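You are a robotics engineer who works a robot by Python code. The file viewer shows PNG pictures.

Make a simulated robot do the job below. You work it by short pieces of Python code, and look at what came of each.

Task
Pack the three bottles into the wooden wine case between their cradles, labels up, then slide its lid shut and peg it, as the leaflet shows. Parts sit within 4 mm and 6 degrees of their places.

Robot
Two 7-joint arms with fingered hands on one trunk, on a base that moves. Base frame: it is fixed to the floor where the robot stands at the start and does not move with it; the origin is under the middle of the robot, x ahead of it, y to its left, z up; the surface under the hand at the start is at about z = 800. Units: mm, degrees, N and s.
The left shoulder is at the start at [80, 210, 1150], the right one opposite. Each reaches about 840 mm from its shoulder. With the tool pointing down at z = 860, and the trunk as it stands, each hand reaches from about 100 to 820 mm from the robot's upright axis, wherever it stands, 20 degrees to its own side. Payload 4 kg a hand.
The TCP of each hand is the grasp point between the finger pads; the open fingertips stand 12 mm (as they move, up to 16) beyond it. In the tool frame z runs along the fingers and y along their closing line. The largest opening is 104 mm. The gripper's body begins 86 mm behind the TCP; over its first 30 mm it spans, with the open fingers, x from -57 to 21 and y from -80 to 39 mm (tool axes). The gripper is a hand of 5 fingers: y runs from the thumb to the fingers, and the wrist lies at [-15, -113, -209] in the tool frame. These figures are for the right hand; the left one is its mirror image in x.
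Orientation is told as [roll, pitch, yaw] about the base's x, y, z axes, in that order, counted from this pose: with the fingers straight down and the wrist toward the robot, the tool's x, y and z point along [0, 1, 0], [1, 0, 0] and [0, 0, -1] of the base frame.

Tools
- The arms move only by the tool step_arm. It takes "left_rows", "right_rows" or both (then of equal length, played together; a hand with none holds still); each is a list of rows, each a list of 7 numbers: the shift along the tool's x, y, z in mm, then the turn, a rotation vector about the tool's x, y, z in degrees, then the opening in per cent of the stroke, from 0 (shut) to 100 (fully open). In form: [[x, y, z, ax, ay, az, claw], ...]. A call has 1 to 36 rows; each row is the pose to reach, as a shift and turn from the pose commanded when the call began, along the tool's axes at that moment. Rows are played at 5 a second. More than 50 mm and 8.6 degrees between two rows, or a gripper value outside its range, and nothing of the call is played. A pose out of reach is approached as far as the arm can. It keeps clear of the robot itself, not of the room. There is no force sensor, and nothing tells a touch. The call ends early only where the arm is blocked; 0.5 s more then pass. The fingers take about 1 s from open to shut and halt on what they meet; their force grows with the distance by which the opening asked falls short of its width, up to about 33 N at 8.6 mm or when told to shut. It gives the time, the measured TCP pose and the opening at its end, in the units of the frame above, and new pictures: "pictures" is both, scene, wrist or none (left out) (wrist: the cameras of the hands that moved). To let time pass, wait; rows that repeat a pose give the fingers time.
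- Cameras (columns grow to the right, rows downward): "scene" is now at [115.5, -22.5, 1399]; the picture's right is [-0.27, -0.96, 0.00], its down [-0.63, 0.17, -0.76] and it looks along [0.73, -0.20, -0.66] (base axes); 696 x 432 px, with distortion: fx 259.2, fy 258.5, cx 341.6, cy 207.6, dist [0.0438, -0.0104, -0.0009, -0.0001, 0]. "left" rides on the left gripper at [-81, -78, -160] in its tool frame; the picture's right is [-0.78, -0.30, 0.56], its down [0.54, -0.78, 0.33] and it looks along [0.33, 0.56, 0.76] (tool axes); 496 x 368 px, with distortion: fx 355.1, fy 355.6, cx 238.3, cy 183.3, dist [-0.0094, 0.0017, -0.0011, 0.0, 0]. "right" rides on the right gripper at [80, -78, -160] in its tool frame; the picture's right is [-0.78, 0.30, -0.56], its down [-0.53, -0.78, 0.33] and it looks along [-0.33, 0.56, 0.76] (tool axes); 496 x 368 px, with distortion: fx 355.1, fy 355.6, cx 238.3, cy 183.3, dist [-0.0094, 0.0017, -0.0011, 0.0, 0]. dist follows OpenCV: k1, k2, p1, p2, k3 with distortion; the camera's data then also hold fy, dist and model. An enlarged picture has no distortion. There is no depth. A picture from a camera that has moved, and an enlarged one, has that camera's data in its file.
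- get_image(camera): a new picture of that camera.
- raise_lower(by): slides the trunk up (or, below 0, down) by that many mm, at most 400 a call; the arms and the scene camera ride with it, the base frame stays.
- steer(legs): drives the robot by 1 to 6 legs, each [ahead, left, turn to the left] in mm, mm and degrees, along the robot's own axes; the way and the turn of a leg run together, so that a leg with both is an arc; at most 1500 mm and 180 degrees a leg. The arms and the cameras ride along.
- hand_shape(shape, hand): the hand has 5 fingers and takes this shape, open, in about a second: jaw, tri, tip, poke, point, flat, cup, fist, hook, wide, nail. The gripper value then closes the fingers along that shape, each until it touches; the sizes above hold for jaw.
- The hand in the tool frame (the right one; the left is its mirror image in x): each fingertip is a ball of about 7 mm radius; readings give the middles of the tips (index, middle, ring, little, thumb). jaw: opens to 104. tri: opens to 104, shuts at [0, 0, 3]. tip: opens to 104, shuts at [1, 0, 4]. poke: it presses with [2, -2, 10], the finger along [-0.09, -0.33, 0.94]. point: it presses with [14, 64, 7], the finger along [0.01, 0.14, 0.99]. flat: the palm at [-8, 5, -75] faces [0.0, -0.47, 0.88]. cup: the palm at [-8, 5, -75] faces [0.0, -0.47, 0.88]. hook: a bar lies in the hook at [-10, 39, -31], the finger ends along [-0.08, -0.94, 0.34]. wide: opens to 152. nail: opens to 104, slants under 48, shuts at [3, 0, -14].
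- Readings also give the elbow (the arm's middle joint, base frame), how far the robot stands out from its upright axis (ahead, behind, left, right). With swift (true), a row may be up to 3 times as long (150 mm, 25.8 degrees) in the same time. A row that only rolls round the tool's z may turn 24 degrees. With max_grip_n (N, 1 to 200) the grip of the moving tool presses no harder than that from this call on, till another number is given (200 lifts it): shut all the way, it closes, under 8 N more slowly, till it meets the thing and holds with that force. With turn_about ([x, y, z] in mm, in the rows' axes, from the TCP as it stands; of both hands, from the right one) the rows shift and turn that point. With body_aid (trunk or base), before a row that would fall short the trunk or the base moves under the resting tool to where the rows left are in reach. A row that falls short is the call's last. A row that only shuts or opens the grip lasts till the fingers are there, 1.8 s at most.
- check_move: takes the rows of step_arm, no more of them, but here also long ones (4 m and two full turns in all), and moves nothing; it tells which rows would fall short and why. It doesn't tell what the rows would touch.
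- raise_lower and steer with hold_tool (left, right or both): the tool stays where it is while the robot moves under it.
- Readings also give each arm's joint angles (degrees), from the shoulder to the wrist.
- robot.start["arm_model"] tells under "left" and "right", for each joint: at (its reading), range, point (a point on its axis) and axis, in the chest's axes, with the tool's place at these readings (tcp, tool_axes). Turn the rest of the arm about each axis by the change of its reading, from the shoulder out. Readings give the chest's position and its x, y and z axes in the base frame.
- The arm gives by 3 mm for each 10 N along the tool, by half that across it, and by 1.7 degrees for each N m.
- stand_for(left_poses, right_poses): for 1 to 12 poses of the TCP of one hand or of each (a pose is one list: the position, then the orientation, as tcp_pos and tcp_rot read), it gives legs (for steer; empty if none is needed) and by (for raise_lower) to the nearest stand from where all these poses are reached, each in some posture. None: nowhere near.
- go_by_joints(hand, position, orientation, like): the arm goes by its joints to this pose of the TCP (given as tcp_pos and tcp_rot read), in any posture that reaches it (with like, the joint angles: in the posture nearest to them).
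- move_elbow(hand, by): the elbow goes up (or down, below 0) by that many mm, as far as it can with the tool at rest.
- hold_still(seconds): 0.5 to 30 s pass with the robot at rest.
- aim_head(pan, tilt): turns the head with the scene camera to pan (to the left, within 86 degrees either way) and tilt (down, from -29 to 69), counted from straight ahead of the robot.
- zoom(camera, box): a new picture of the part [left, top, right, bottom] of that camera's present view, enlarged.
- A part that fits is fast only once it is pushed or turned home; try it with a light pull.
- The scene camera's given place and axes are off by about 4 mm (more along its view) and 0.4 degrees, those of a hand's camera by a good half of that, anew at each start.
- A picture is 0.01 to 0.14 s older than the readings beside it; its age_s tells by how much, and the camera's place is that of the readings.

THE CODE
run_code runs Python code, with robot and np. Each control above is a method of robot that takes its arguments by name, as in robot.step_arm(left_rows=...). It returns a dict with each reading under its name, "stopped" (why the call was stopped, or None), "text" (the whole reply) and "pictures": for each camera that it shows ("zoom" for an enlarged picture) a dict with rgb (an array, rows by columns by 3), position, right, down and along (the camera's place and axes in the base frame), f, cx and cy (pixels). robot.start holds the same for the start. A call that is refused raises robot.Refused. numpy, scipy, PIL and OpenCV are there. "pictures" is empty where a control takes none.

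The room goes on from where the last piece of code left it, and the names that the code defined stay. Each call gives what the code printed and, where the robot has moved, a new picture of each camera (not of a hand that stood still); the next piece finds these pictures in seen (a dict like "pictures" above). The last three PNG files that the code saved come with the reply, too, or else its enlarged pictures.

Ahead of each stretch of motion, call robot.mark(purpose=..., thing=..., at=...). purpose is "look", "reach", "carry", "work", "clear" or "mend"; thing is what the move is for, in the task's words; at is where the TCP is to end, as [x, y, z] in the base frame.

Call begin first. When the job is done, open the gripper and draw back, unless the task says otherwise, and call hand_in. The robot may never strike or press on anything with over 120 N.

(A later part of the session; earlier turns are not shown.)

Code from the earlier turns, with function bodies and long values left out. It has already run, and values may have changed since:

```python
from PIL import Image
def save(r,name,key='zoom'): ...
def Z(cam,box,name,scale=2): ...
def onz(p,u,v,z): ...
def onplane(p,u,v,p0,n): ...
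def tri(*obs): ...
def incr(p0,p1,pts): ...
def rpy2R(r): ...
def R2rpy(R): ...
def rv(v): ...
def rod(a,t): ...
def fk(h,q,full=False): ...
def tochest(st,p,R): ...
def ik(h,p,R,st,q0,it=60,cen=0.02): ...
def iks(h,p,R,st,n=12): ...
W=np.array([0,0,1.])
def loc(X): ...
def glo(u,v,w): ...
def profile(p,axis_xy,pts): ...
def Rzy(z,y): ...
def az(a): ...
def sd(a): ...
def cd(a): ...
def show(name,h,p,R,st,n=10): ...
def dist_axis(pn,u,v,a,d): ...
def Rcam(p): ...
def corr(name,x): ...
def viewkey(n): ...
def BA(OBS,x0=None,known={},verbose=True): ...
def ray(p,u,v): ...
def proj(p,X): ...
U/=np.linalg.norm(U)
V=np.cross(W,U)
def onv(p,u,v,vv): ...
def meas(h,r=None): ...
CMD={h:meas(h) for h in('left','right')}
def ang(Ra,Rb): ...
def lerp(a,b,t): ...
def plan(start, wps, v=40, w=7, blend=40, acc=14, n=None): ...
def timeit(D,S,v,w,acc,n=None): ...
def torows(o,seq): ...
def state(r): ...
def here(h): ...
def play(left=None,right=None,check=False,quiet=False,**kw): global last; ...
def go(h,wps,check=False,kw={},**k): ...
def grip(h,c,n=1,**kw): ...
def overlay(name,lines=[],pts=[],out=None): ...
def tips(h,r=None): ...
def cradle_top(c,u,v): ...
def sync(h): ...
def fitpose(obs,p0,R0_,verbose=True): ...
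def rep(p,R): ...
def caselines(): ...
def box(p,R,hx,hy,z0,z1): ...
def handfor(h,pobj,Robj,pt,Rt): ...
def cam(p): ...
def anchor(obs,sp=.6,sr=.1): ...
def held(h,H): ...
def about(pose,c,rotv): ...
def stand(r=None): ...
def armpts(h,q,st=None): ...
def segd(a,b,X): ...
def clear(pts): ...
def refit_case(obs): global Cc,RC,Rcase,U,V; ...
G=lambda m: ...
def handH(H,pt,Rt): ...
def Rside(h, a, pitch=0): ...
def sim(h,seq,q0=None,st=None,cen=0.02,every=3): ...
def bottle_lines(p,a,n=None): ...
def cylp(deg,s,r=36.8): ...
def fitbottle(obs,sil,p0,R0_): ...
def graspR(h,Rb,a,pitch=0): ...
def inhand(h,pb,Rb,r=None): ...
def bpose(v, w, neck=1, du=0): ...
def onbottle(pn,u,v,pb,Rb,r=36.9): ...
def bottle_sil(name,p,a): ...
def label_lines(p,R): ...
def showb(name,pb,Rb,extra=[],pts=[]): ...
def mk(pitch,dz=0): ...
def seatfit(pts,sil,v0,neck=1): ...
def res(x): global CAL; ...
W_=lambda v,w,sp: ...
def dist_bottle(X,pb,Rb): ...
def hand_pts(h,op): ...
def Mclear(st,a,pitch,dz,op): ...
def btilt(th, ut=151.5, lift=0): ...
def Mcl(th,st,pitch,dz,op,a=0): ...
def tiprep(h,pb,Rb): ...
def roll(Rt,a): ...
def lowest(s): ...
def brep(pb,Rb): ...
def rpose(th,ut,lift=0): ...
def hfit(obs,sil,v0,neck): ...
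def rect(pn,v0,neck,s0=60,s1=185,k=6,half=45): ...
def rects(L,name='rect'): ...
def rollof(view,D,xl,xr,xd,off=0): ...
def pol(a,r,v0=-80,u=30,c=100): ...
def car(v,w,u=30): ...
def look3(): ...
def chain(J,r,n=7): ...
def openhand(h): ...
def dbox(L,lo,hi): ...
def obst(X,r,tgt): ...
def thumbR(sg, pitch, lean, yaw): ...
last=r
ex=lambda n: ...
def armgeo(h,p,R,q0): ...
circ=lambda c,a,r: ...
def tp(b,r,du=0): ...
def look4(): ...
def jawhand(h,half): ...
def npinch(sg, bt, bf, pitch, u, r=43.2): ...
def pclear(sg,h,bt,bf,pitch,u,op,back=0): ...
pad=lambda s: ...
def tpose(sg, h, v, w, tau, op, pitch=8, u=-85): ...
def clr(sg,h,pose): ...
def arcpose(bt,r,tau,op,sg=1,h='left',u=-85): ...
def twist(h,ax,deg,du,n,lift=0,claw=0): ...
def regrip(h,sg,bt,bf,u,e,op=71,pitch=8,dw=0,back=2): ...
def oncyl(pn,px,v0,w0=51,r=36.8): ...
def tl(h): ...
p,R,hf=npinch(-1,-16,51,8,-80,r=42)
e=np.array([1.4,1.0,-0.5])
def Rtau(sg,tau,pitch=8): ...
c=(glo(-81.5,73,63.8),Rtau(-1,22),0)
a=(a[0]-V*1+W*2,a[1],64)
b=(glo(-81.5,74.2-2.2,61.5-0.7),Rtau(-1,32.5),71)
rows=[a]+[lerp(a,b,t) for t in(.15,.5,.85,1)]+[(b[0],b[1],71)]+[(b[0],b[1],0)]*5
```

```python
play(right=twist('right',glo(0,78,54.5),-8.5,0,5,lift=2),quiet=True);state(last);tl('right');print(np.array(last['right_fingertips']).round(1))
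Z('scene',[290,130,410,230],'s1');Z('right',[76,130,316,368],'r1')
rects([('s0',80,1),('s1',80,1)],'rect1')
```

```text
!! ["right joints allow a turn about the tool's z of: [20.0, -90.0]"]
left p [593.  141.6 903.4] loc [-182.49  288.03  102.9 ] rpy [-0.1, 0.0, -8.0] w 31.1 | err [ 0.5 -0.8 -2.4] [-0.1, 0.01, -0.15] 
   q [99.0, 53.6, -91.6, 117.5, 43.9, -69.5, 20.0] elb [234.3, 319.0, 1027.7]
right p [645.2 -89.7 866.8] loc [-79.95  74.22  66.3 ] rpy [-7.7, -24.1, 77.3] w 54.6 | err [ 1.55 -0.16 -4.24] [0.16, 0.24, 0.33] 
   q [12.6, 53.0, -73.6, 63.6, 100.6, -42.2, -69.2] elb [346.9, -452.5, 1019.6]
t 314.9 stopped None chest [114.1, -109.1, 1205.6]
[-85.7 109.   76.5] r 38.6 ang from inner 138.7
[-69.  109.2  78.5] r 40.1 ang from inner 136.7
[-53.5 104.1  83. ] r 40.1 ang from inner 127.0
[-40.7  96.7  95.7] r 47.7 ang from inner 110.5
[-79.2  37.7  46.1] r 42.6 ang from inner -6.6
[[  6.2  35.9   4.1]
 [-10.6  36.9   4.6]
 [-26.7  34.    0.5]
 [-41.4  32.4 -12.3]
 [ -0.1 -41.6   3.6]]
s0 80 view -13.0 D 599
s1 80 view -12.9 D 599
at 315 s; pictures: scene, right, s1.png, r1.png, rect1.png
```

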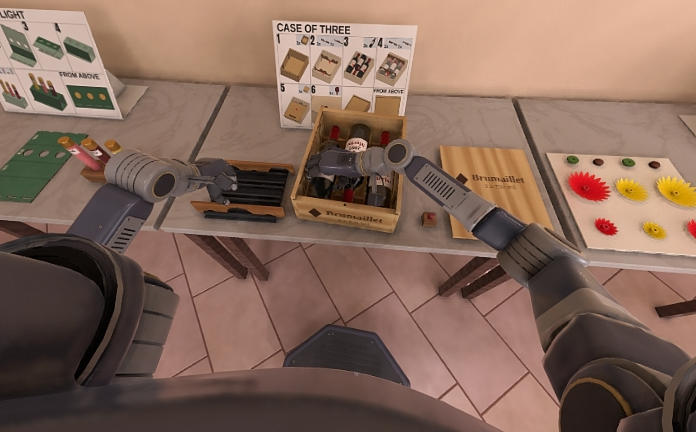

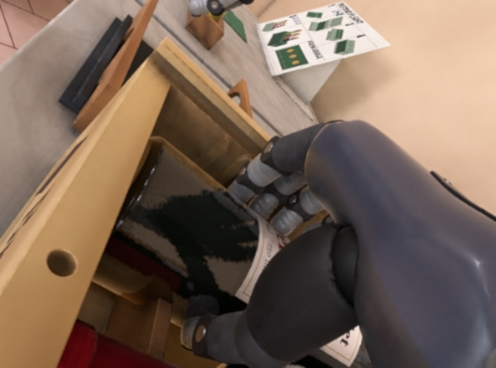

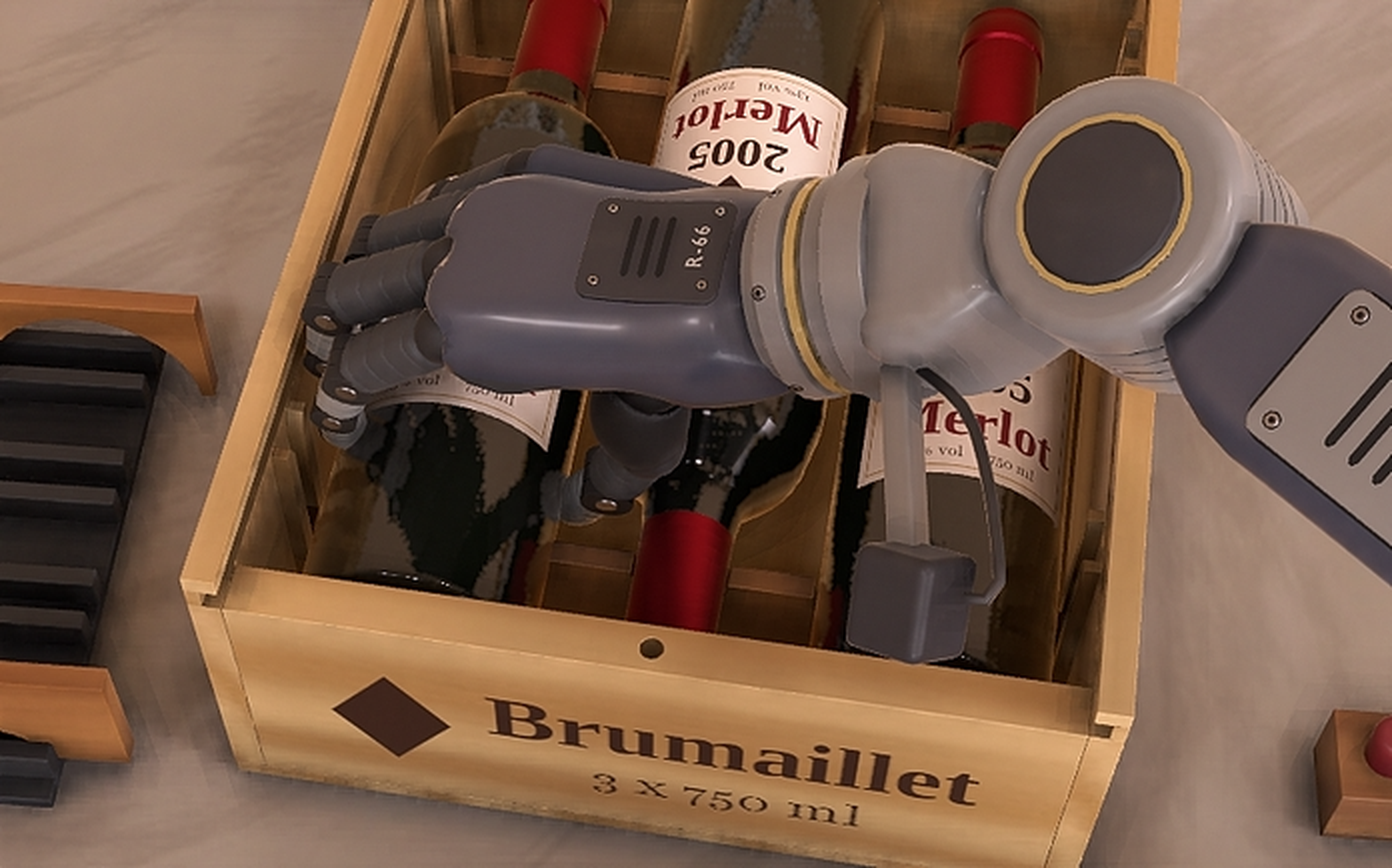

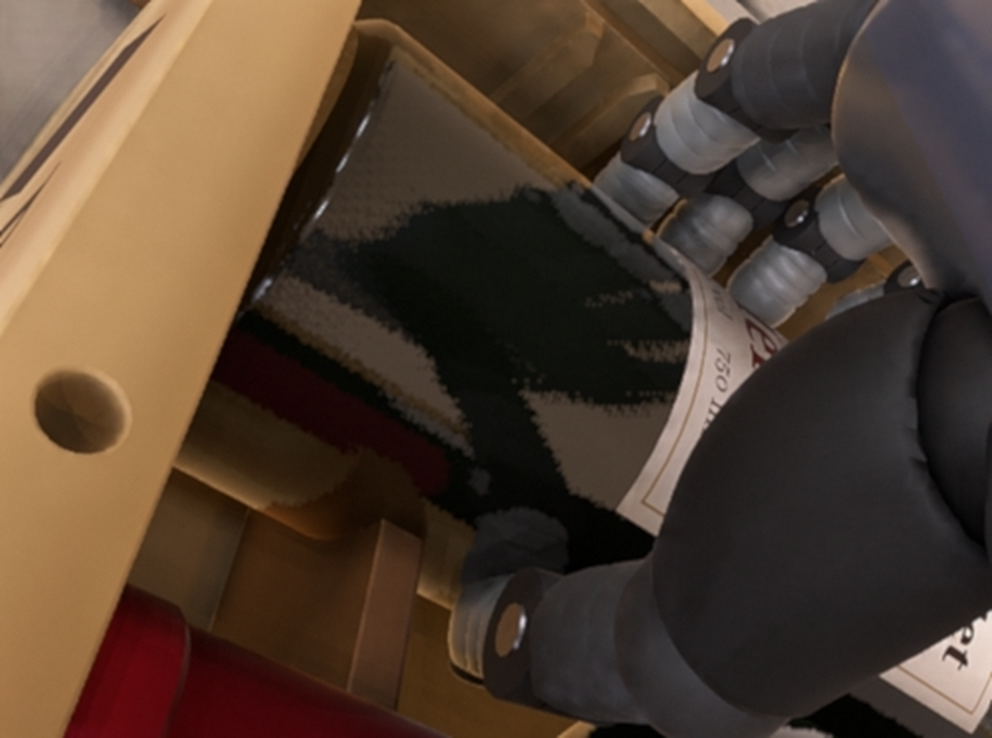

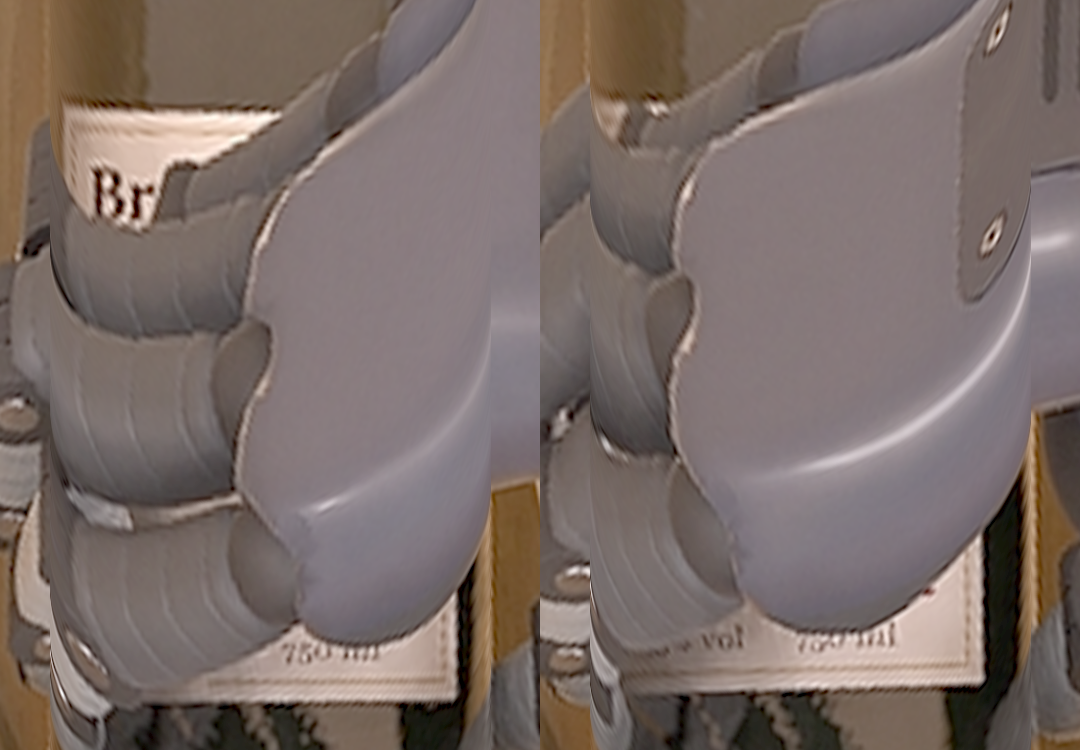

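```python
pa,Ra=CMD['right'];pa=pa+V*.6-W*5.5
robot.mark(purpose='clear',thing='left bottle',at=list(map(float,pa-V*22+W*45)))
rows=[(pa+W*3-V*.3,Ra,0),(pa,Ra,0),(pa,Ra,66),(pa-V*1,Ra,68),(pa-V*2.5+W*2,rv(U*2)@Ra,69),(pa-V*5+W*6,rv(U*4)@Ra,70),(pa-V*9+W*15,rv(U*5)@Ra,70),(pa-V*16+W*30,rv(U*5)@Ra,70),(pa-V*22+W*45,rv(U*5)@Ra,70)]
for r_ in rows[2:]: print(clr(-1,'right',(r_[0]+np.array([1.5,0,-1]),r_[1],r_[2])))
play(right=rows,quiet=True);state(last)
Z('scene',[290,130,410,230],'s1');Z('right',[76,100,396,368],'r1')
rects([('s1',80,1),('s1',-80,1)],'rect1')
```

```text
{'M': 4.6, 'wall': -0.8, 'thumbR': -1.7, 'fingR': -0.8, 'crad': 10, 'other': 53}
{'M': 3.4, 'wall': -0.5, 'thumbR': 0.3, 'fingR': -0.5, 'crad': 10, 'other': 52}
{'M': 2.3, 'wall': 1.9, 'thumbR': 1.5, 'fingR': 0.6, 'crad': 10, 'other': 49}
{'M': 1.2, 'wall': 5.2, 'thumbR': 3.4, 'fingR': 2.9, 'crad': 11, 'other': 47}
{'M': 1.6, 'wall': 9.5, 'thumbR': 7.1, 'fingR': 8.4, 'crad': 13, 'other': 52}
{'M': 3.0, 'wall': 16.6, 'thumbR': 17.2, 'fingR': 19.4, 'crad': 20, 'other': 53}
{'M': 9.4, 'wall': 26.7, 'thumbR': 28.7, 'fingR': 32.6, 'crad': 32, 'other': 55}
!! ["right joints allow a turn about the tool's z of: [20.0, -120.0]"]
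left p [592.4 141.4 903.7] loc [-183.03  287.7   103.2 ] rpy [-0.1, -0.1, -8.0] w 31.1 | err [-0.1 -1.  -2.1] [-0.11, -0.09, -0.15] 
   q [98.8, 53.8, -91.3, 117.4, 44.2, -69.7, 20.0] elb [232.1, 319.4, 1026.5]
right p [ 641.  -111.3  909. ] loc [-79.22  52.23 108.5 ] rpy [-7.8, -29.1, 76.8] w 72.0 | err [ 2.13 -0.9  -1.54] [0.14, 0.15, -0.2] 
   q [19.0, 52.7, -71.8, 69.9, 103.2, -45.0, -69.4] elb [328.2, -471.8, 1017.7]
t 317.5 stopped None chest [112.9, -109.9, 1203.2]
s1 80 view -13.0 D 598
s1 -80 view 2.5 D 583
at 318 s; pictures: scene, right, s1.png, r1.png, rect1.png
```

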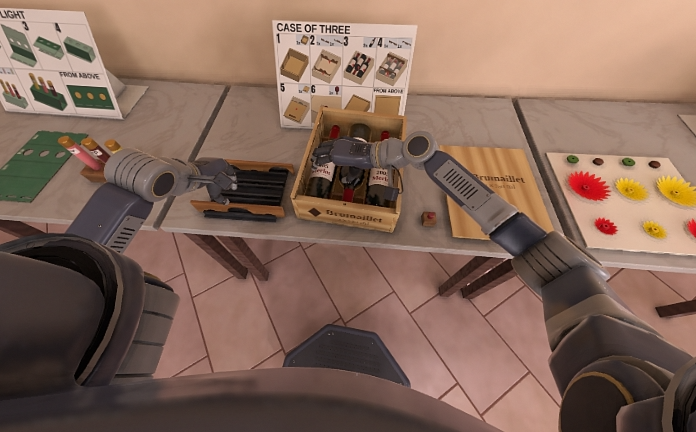

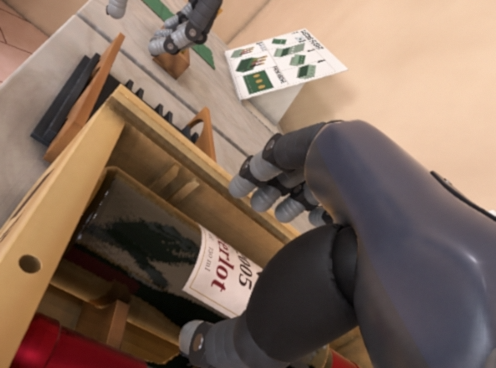

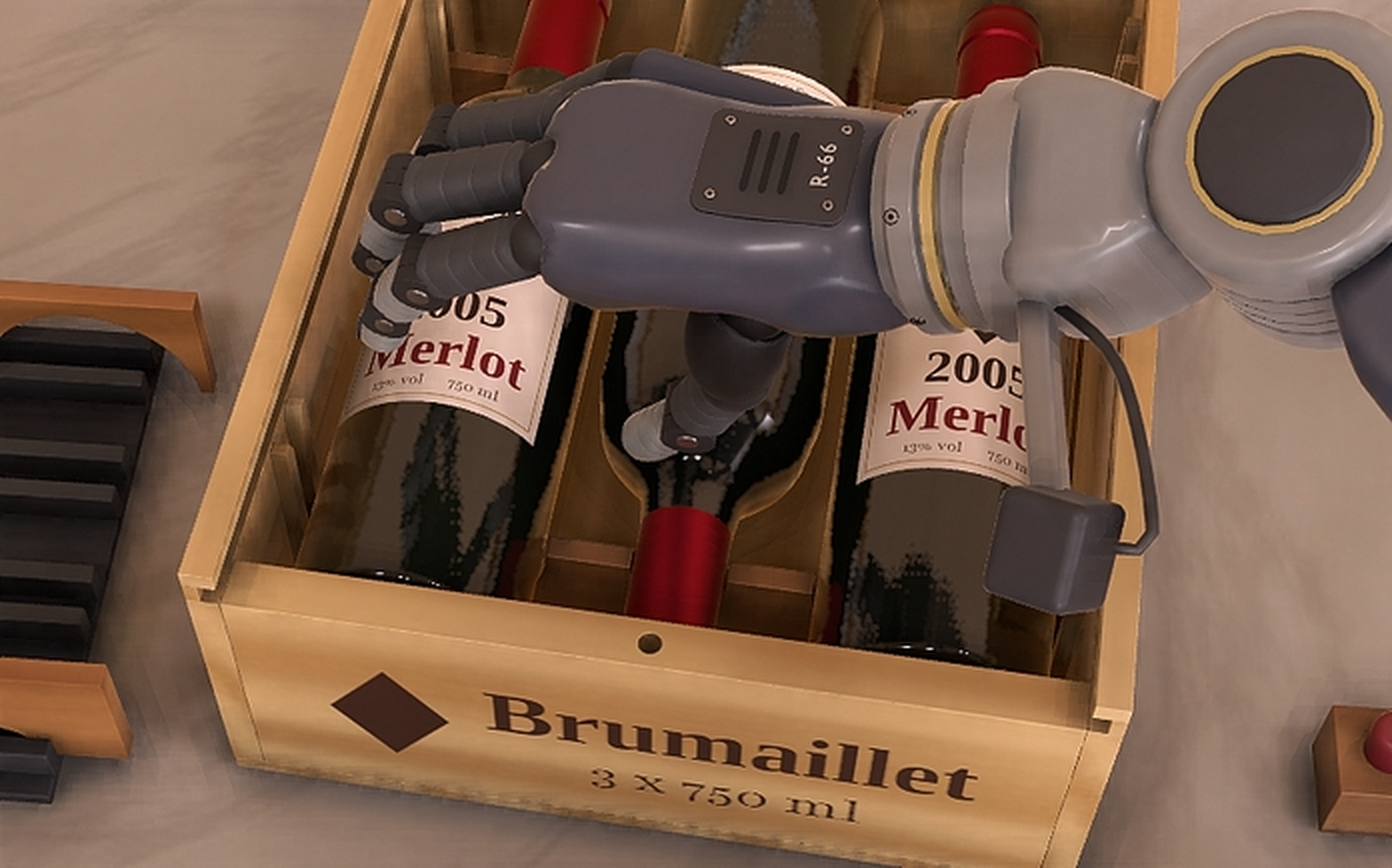

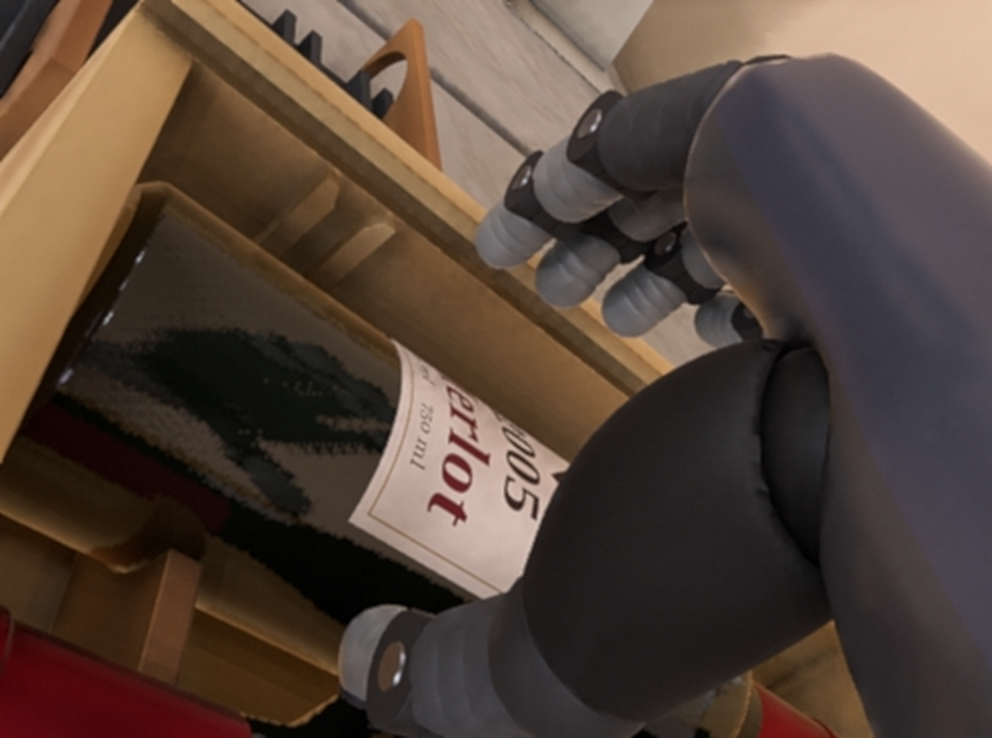

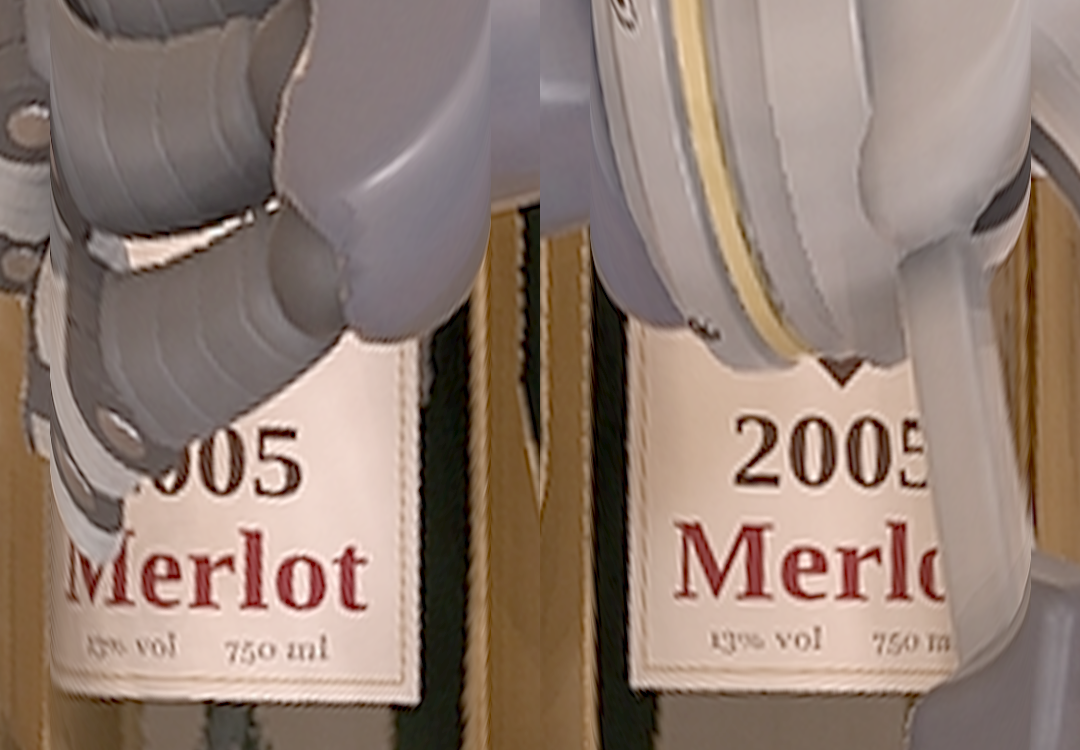

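```python
Rb_=Rtau(-1,29.5);pb_=glo(-81.5,75.0-1.2,62-0.7)
robot.mark(purpose='mend',thing='left bottle (label straight up)',at=list(map(float,pb_)))
S=plan(here('right'),[(pb_-Rb_[:,2]*14+W*1.5,Rb_,70),(pb_,Rb_,70)],v=15,acc=8)
play(right=S+[(pb_,Rb_,0)]*5,quiet=True);state(last);tl('right');print(np.array(last['right_fingertips']).round(1))
Z('scene',[290,130,410,230],'s0')
play(right=[(pb_+W*d+V*d/7,Rb_,0) for d in(2.5,5.5,8)],quiet=True);state(last);tl('right');print(np.array(last['right_fingertips']).round(1))
Z('scene',[290,130,410,230],'s1');Z('right',[76,130,316,368],'r1')
rects([('s0',80,1),('s1',80,1)],'rect1')
```

```text
!! ["right joints allow a turn about the tool's z of: [20.0, -110.0]"]
left p [592.4 141.6 903.7] loc [-183.07  287.89  103.2 ] rpy [-0.1, -0.1, -7.9] w 31.1 | err [-0.1 -0.8 -2.1] [-0.11, -0.09, -0.05] 
   q [98.8, 53.7, -91.4, 117.3, 44.0, -69.6, 20.0] elb [231.4, 316.1, 1026.1]
right p [645.6 -91.2 861.7] loc [-79.23  72.85  61.2 ] rpy [-7.7, -29.5, 77.0] w 55.2 | err [ 2.   -1.43 -0.1 ] [0.06, 0.25, 0.05] 
   q [13.1, 48.3, -69.4, 61.5, 105.7, -43.1, -78.9] elb [330.0, -447.4, 1001.7]
t 320.4 stopped None chest [112.8, -110.1, 1203.5]
[-85.1 111.   77.2] r 40.6 ang from inner 139.8
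[-67.8 110.1  79.1] r 41.1 ang from inner 137.0
[-50.9 104.   83.8] r 40.7 ang from inner 126.2
[-37.9  94.8  93.6] r 45.1 ang from inner 109.1
[-78.3  41.9  40.1] r 39.6 ang from inner -15.9
[[  6.5  41.1   4. ]
 [-10.9  41.2   4.3]
 [-28.6  38.3  -0.5]
 [-43.3  35.1 -11.7]
 [ -0.6 -37.3   3.2]]
!! ["right joints allow a turn about the tool's z of: [20.0, -110.0]"]
left p [592.9 141.3 903.7] loc [-182.52  287.71  103.2 ] rpy [-0.1, 0.0, -7.9] w 31.1 | err [ 0.4 -1.1 -2.1] [-0.1, 0.01, -0.05] 
   q [99.0, 53.7, -91.4, 117.5, 44.1, -69.6, 20.0] elb [228.7, 319.0, 1027.3]
right p [646.4 -88.8 864.8] loc [-78.99  75.37  64.3 ] rpy [-7.6, -29.3, 76.8] w 52.5 | err [ 2.55 -0.15 -5.  ] [-0.12, 0.38, -0.1] 
   q [13.1, 48.9, -69.6, 62.3, 104.8, -42.8, -77.1] elb [332.2, -443.9, 1002.2]
t 321.4 stopped None chest [114.0, -110.1, 1205.0]
[-84.2 110.2  78.9] r 41.1 ang from inner 137.2
[-67.4 109.2  80.7] r 41.7 ang from inner 134.6
[-52.2 105.   85.5] r 42.6 ang from inner 125.9
[-37.5  97.3  96.6] r 48.8 ang from inner 110.8
[-80.1  42.9  42.8] r 38.0 ang from inner -12.4
[[  5.9  37.5   3.5]
 [-11.   37.6   3.8]
 [-26.9  36.3  -0.4]
 [-43.3  35.1 -11.7]
 [  1.3 -38.8   2.7]]
s0 80 view -13.0 D 598
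s1 80 view -13.0 D 598
at 321 s; pictures: scene, right, s1.png, r1.png, rect1.png
```

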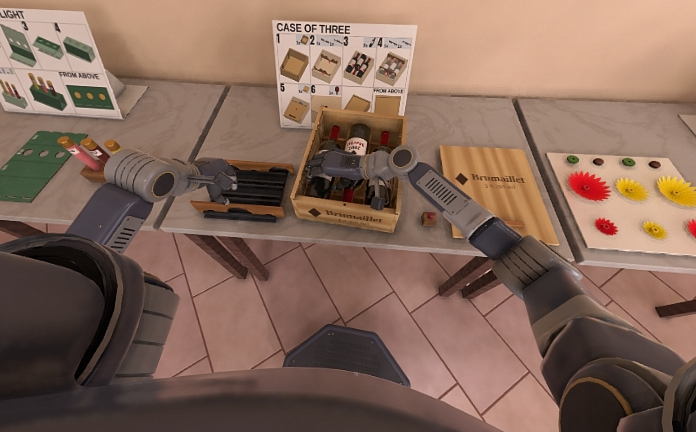

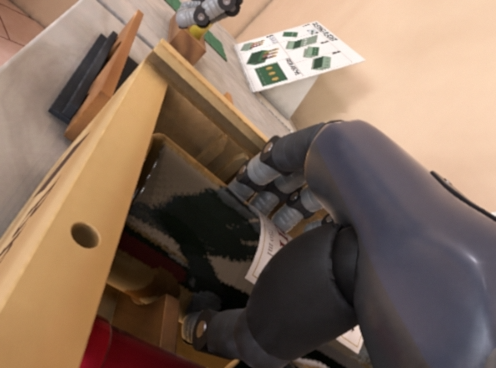

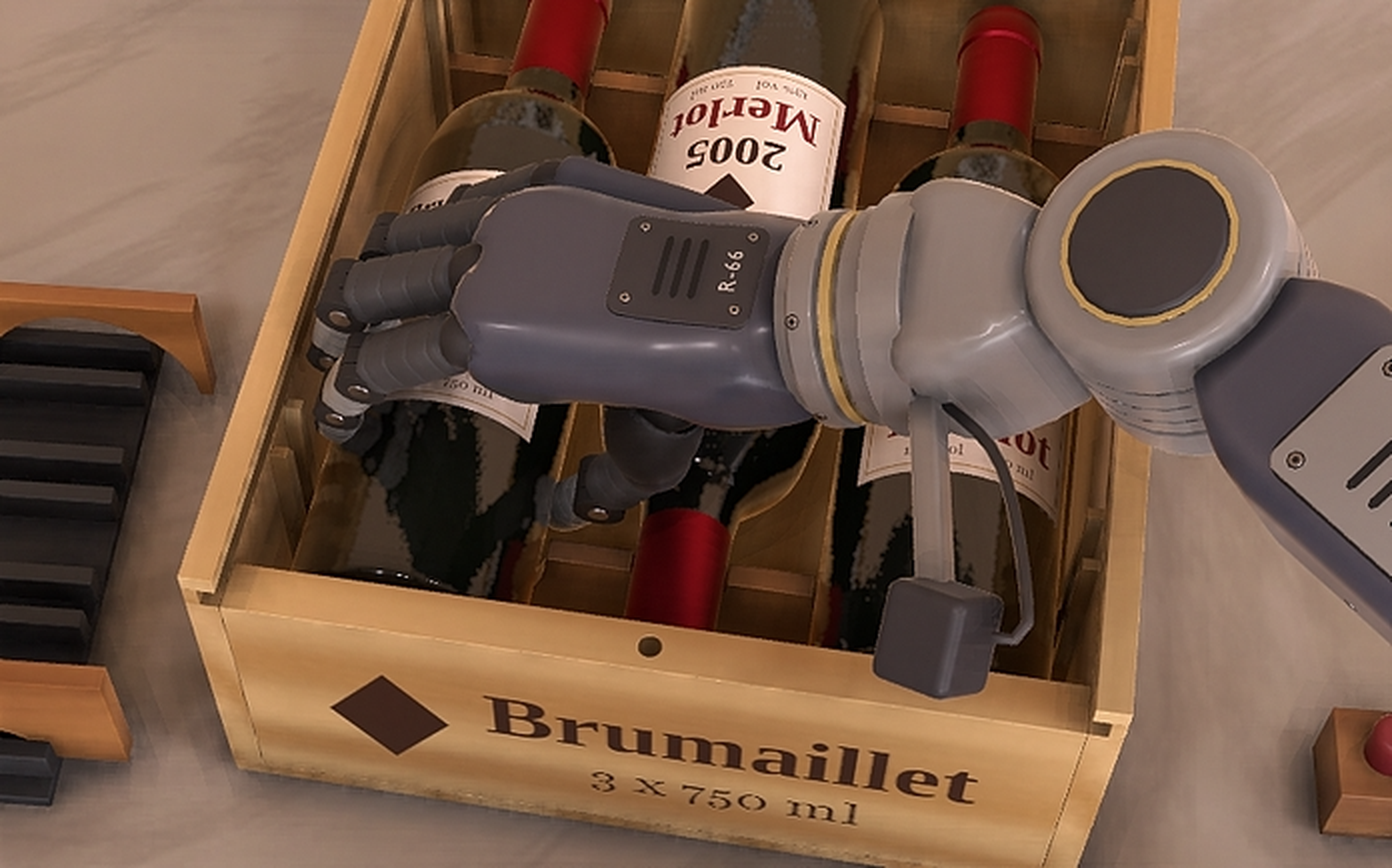

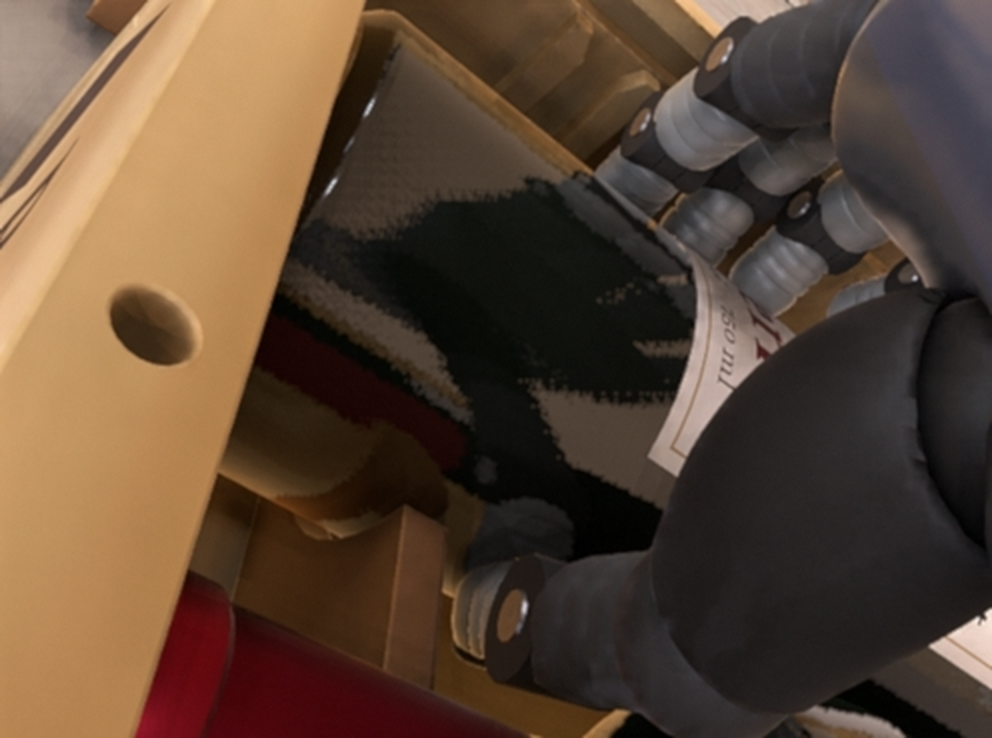

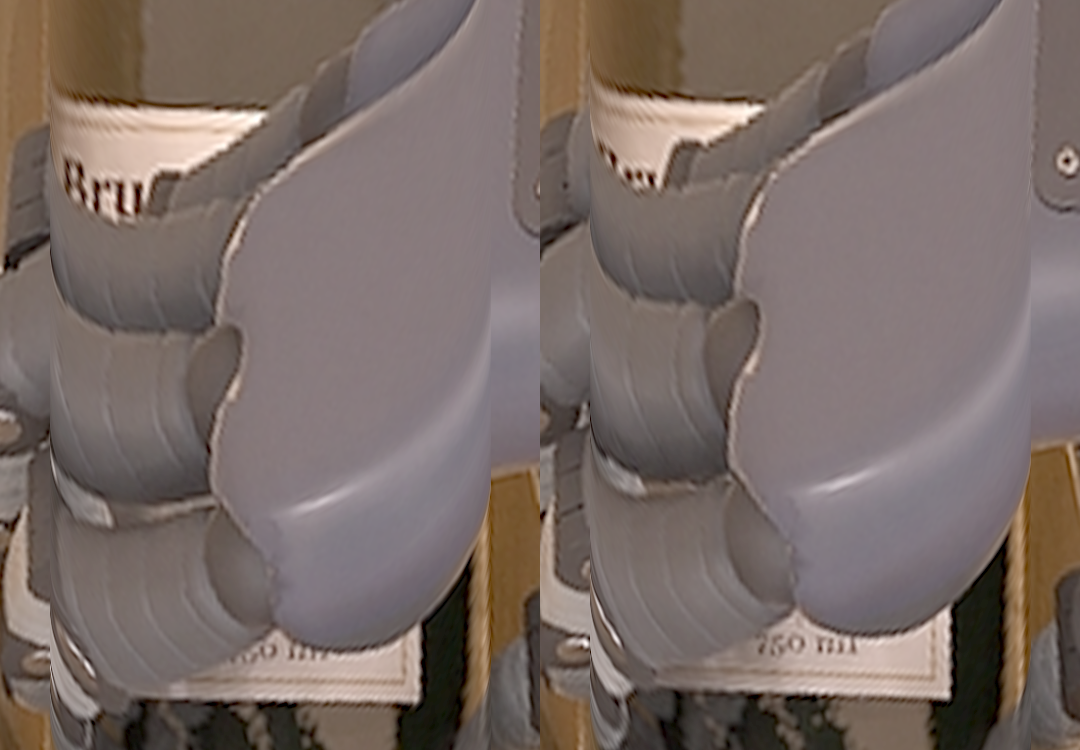

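```python
rows=twist('right',glo(0,80.5,57),5.5,0,3)
pa,Ra,_=rows[-1]
rows+=[(pa-W*d-V*d*.15,Ra,0) for d in(3,5.5,6.5)]
play(right=rows,quiet=True);state(last);tl('right');print(np.array(last['right_fingertips']).round(1))
Z('scene',[290,130,410,230],'s0')
rects([('s1',80,1),('s0',80,1)],'rect1')
```

```text
!! ["right joints allow a turn about the tool's z of: [30.0, -110.0]"]
left p [591.4 143.8 904.9] loc [-184.54  289.81  104.4 ] rpy [-0.1, -0.1, -7.9] w 31.1 | err [-1.1  1.4 -0.9] [-0.11, -0.09, -0.05] 
   q [99.0, 53.7, -91.5, 117.4, 44.0, -69.5, 19.9] elb [228.7, 319.0, 1027.3]
right p [645.3 -92.3 863.9] loc [-79.28  71.71  63.4 ] rpy [-8.2, -34.9, 77.1] w 51.2 | err [ 1.92 -1.57  1.19] [-0.13, -0.14, -0.11] 
   q [13.4, 45.2, -65.9, 60.0, 111.3, -44.5, -87.2] elb [316.2, -442.4, 984.7]
t 322.6 stopped None chest [112.2, -110.2, 1204.6]
[-84.9 105.   81.2] r 39.2 ang from inner 129.6
[-67.5 103.1  82.7] r 39.2 ang from inner 126.1
[-52.7  98.5  86.2] r 39.8 ang from inner 117.6
[-38.1  90.3  98. ] r 48.2 ang from inner 102.4
[-80.2  41.5  38.9] r 40.3 ang from inner -17.5
[[  6.2  37.5   3.6]
 [-11.4  36.8   3.8]
 [-26.8  35.    0.4]
 [-43.3  35.1 -11.7]
 [  1.3 -38.8   2.7]]
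s1 80 view -13.0 D 598
s0 80 view -13.0 D 599
at 323 s; pictures: scene, right, s0.png, rect1.png
```

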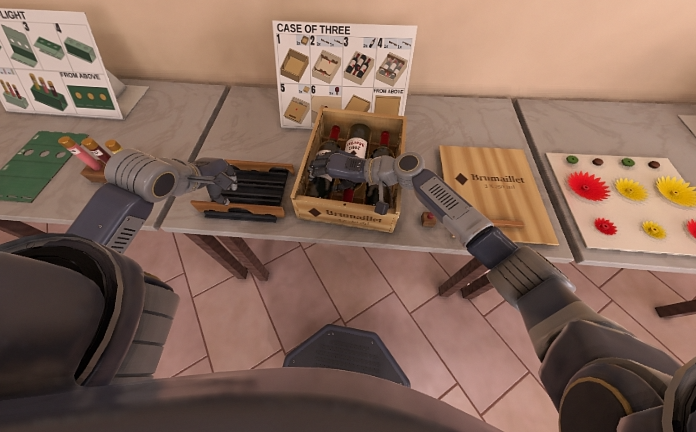

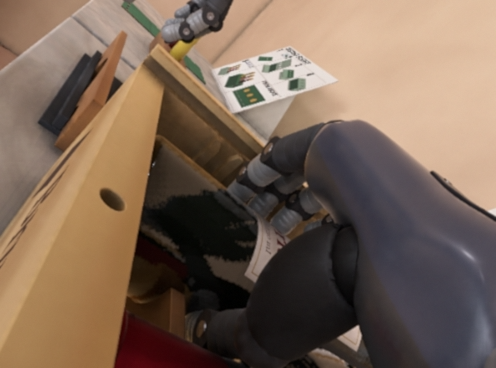

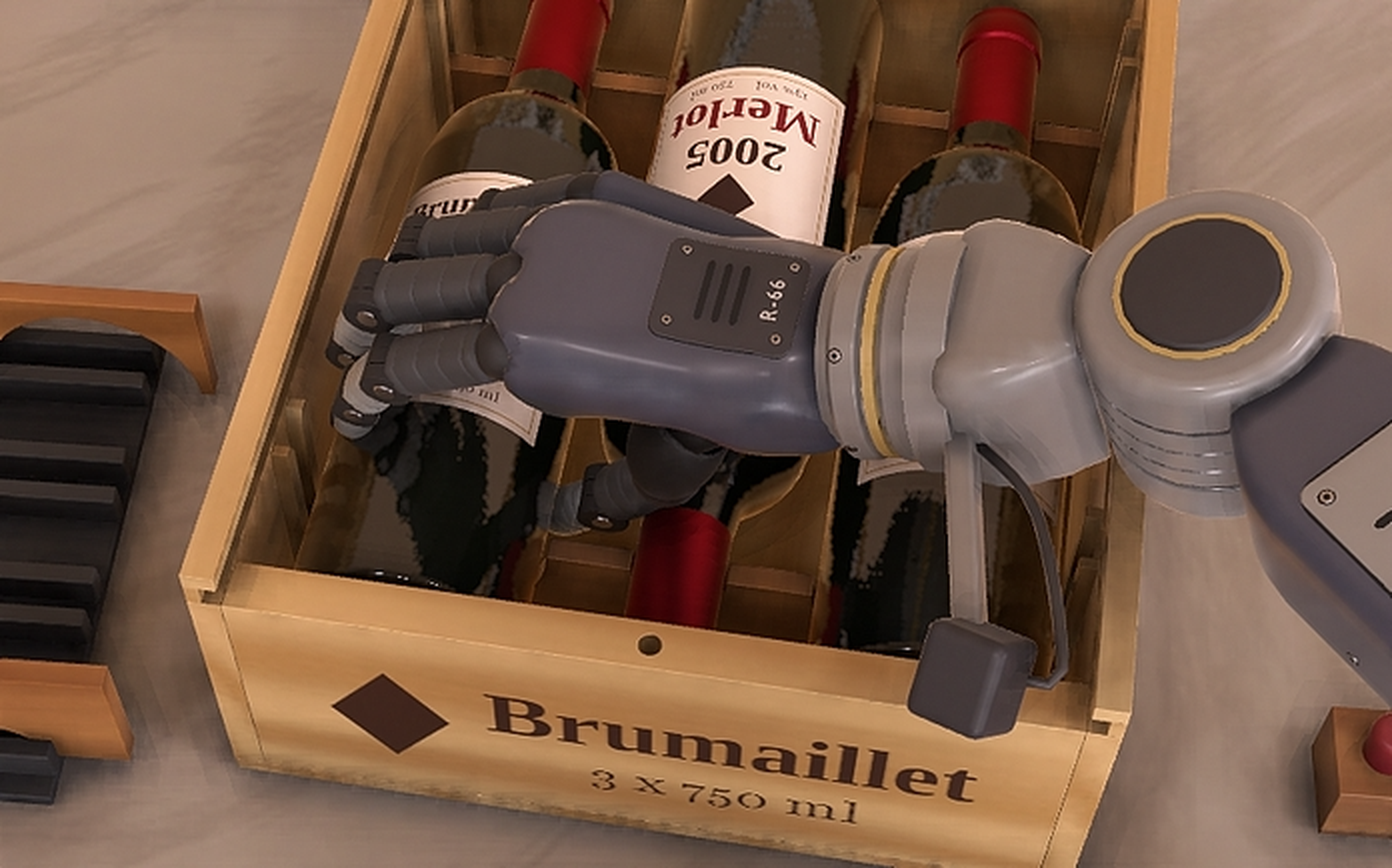

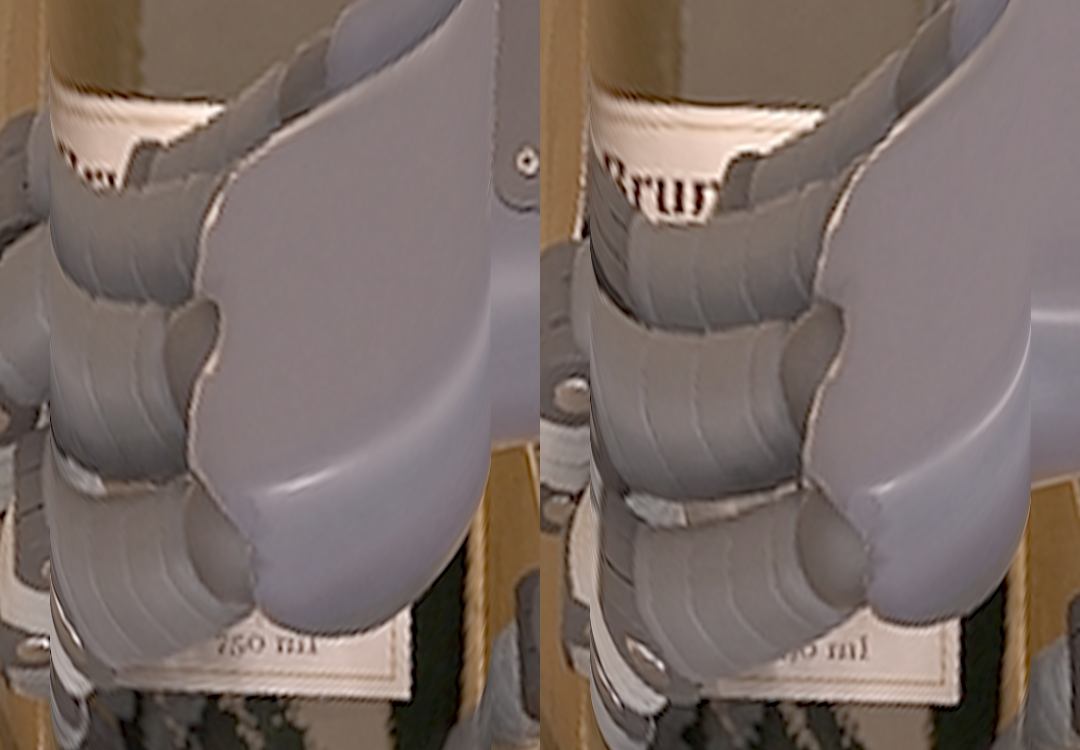

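```python
pm,Rm=meas('right')
print(clr(-1,'right',(pm,Rm,(38.8-7)/.52)))
for d in(2,3,4):
    p,R=about((pm,Rm),glo(0,80.8,51),U*d);print(d,clr(-1,'right',(p,R,(38.8-7)/.52)))
Z('right',[76,130,316,368],'r1');Z('scene',[312,150,352,200],'s2')
```

```text
{'M': -0.5, 'wall': 9.5, 'thumbR': -3.5, 'fingR': -3.4, 'crad': 9, 'other': 24}
2 {'M': -2.0, 'wall': 10.6, 'thumbR': -3.5, 'fingR': -3.4, 'crad': 8, 'other': 18}
3 {'M': -2.8, 'wall': 11.2, 'thumbR': -3.5, 'fingR': -3.4, 'crad': 8, 'other': 15}
4 {'M': -3.8, 'wall': 11.7, 'thumbR': -3.5, 'fingR': -3.4, 'crad': 8, 'other': 13}
at 323 s; pictures: r1.png, s2.png
```

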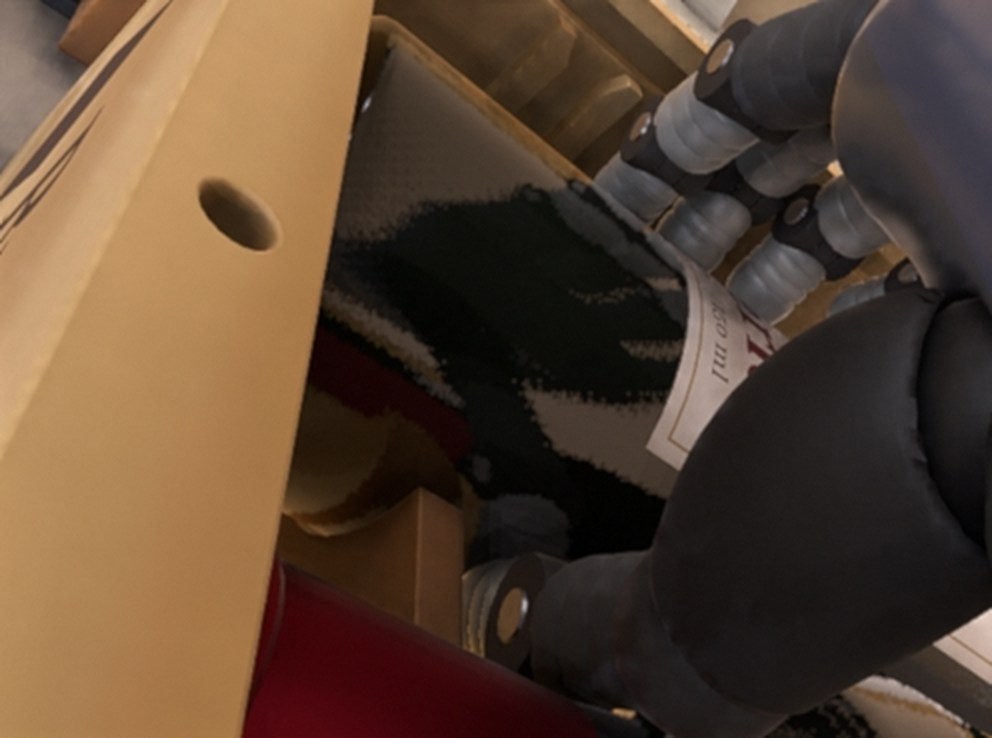

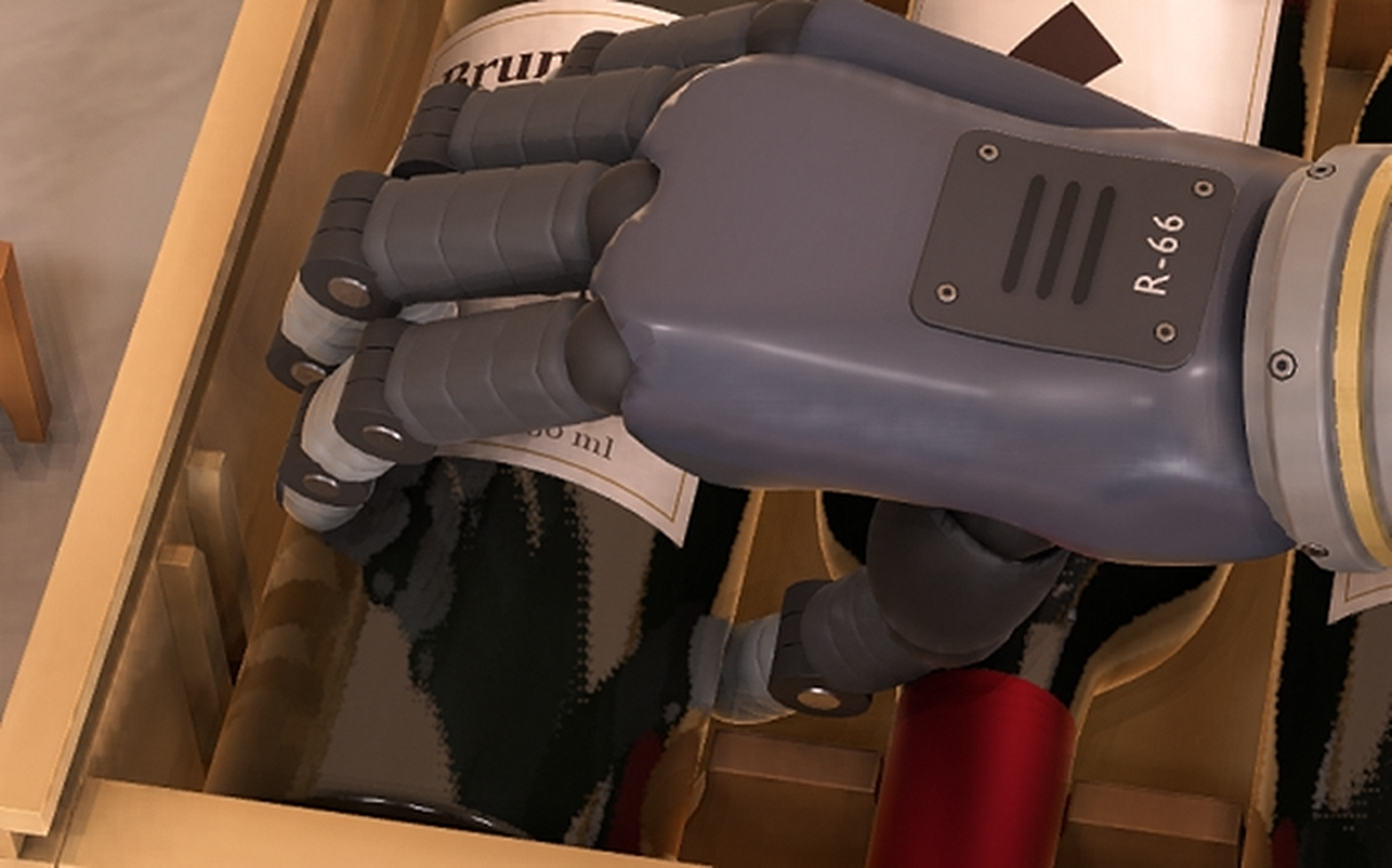

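```python
Rb_=Rtau(-1,29);pb_=glo(-81.5,74.0,61.8)
a=here('right');a=(a[0],a[1],66);b=(pb_,Rb_,68)
play(right=[a,lerp(a,b,.3),lerp(a,b,.75),b]+[(pb_,Rb_,0)]*4,quiet=True);state(last);tl('right');print(np.array(last['right_fingertips']).round(1))
Z('scene',[290,130,410,230],'s0')
rows=[]
for d,t in((2.5,.5),(5.5,1.5),(8,3),(8,4.5),(8,5.5)):
    p,R=about((pb_,Rb_),glo(0,80.5,51),U*t);rows.append((p+W*d-V*d*.12,R,0))
play(right=rows,quiet=True);state(last);tl('right');print(np.array(last['right_fingertips']).round(1))
Z('scene',[290,130,410,230],'s1')
rects([('s0',80,1),('s1',80,1)],'rect1')
```

```text
!! ["right joints allow a turn about the tool's z of: [20.0, -110.0]"]
left p [591.8 143.6 904.7] loc [-184.11  289.71  104.2 ] rpy [-0.1, -0.1, -8.0] w 31.1 | err [-0.7  1.2 -1.1] [-0.11, -0.09, -0.15] 
   q [98.9, 53.7, -91.5, 117.3, 44.0, -69.5, 19.9] elb [228.7, 319.0, 1027.3]
right p [646.  -91.9 862.6] loc [-78.68  72.26  62.1 ] rpy [-8.1, -29.0, 77.0] w 54.5 | err [ 2.36 -2.33  0.3 ] [-0.02, -0.09, -0.14] 
   q [13.5, 48.8, -70.3, 62.1, 105.3, -42.4, -78.0] elb [332.5, -448.0, 999.5]
t 325.6 stopped None chest [112.6, -110.2, 1204.4]
[-84.4 109.9  77.4] r 39.9 ang from inner 138.5
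[-67.3 109.9  79.8] r 41.5 ang from inner 136.0
[-50.9 103.4  84. ] r 40.5 ang from inner 125.3
[-38.9  94.   94.1] r 45.3 ang from inner 108.0
[-77.8  41.7  40.8] r 39.7 ang from inner -14.9
[[  6.4  40.3   4. ]
 [-10.8  41.5   4.3]
 [-28.   37.9  -0.1]
 [-41.8  34.6 -11.6]
 [ -0.4 -37.1   3.9]]
!! ["right joints allow a turn about the tool's z of: [20.0, -110.0]"]
left p [591.5 141.9 904.6] loc [-184.02  287.98  104.1 ] rpy [-0.1, 0.0, -8.0] w 31.1 | err [-1.  -0.5 -1.2] [-0.1, 0.01, -0.15] 
   q [99.0, 53.7, -91.5, 117.5, 44.1, -69.6, 20.0] elb [228.7, 319.0, 1027.3]
right p [644.8 -90.8 866.3] loc [-80.1   73.06  65.8 ] rpy [-7.9, -34.2, 77.0] w 50.4 | err [ 1.6   0.69 -3.33] [-0.27, 0.15, -0.04] 
   q [14.0, 45.3, -66.2, 61.3, 109.4, -44.4, -85.0] elb [318.7, -442.2, 990.5]
t 328.2 stopped None chest [113.8, -109.6, 1203.8]
[-85.  106.8  82.7] r 41.5 ang from inner 130.3
[-68.5 105.2  84.6] r 42.0 ang from inner 126.9
[-53.3  99.2  88.2] r 41.9 ang from inner 117.3
[-40.3  91.9  99.5] r 49.9 ang from inner 103.8
[-79.9  44.1  42. ] r 37.0 ang from inner -14.0
[[  5.6  37.4   4.3]
 [-11.1  37.2   4.1]
 [-27.   34.3  -0.1]
 [-41.8  34.6 -11.6]
 [  0.2 -37.3   3.4]]
s0 80 view -13.0 D 599
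s1 80 view -13.0 D 598
at 328 s; pictures: scene, s0.png, s1.png, rect1.png
```

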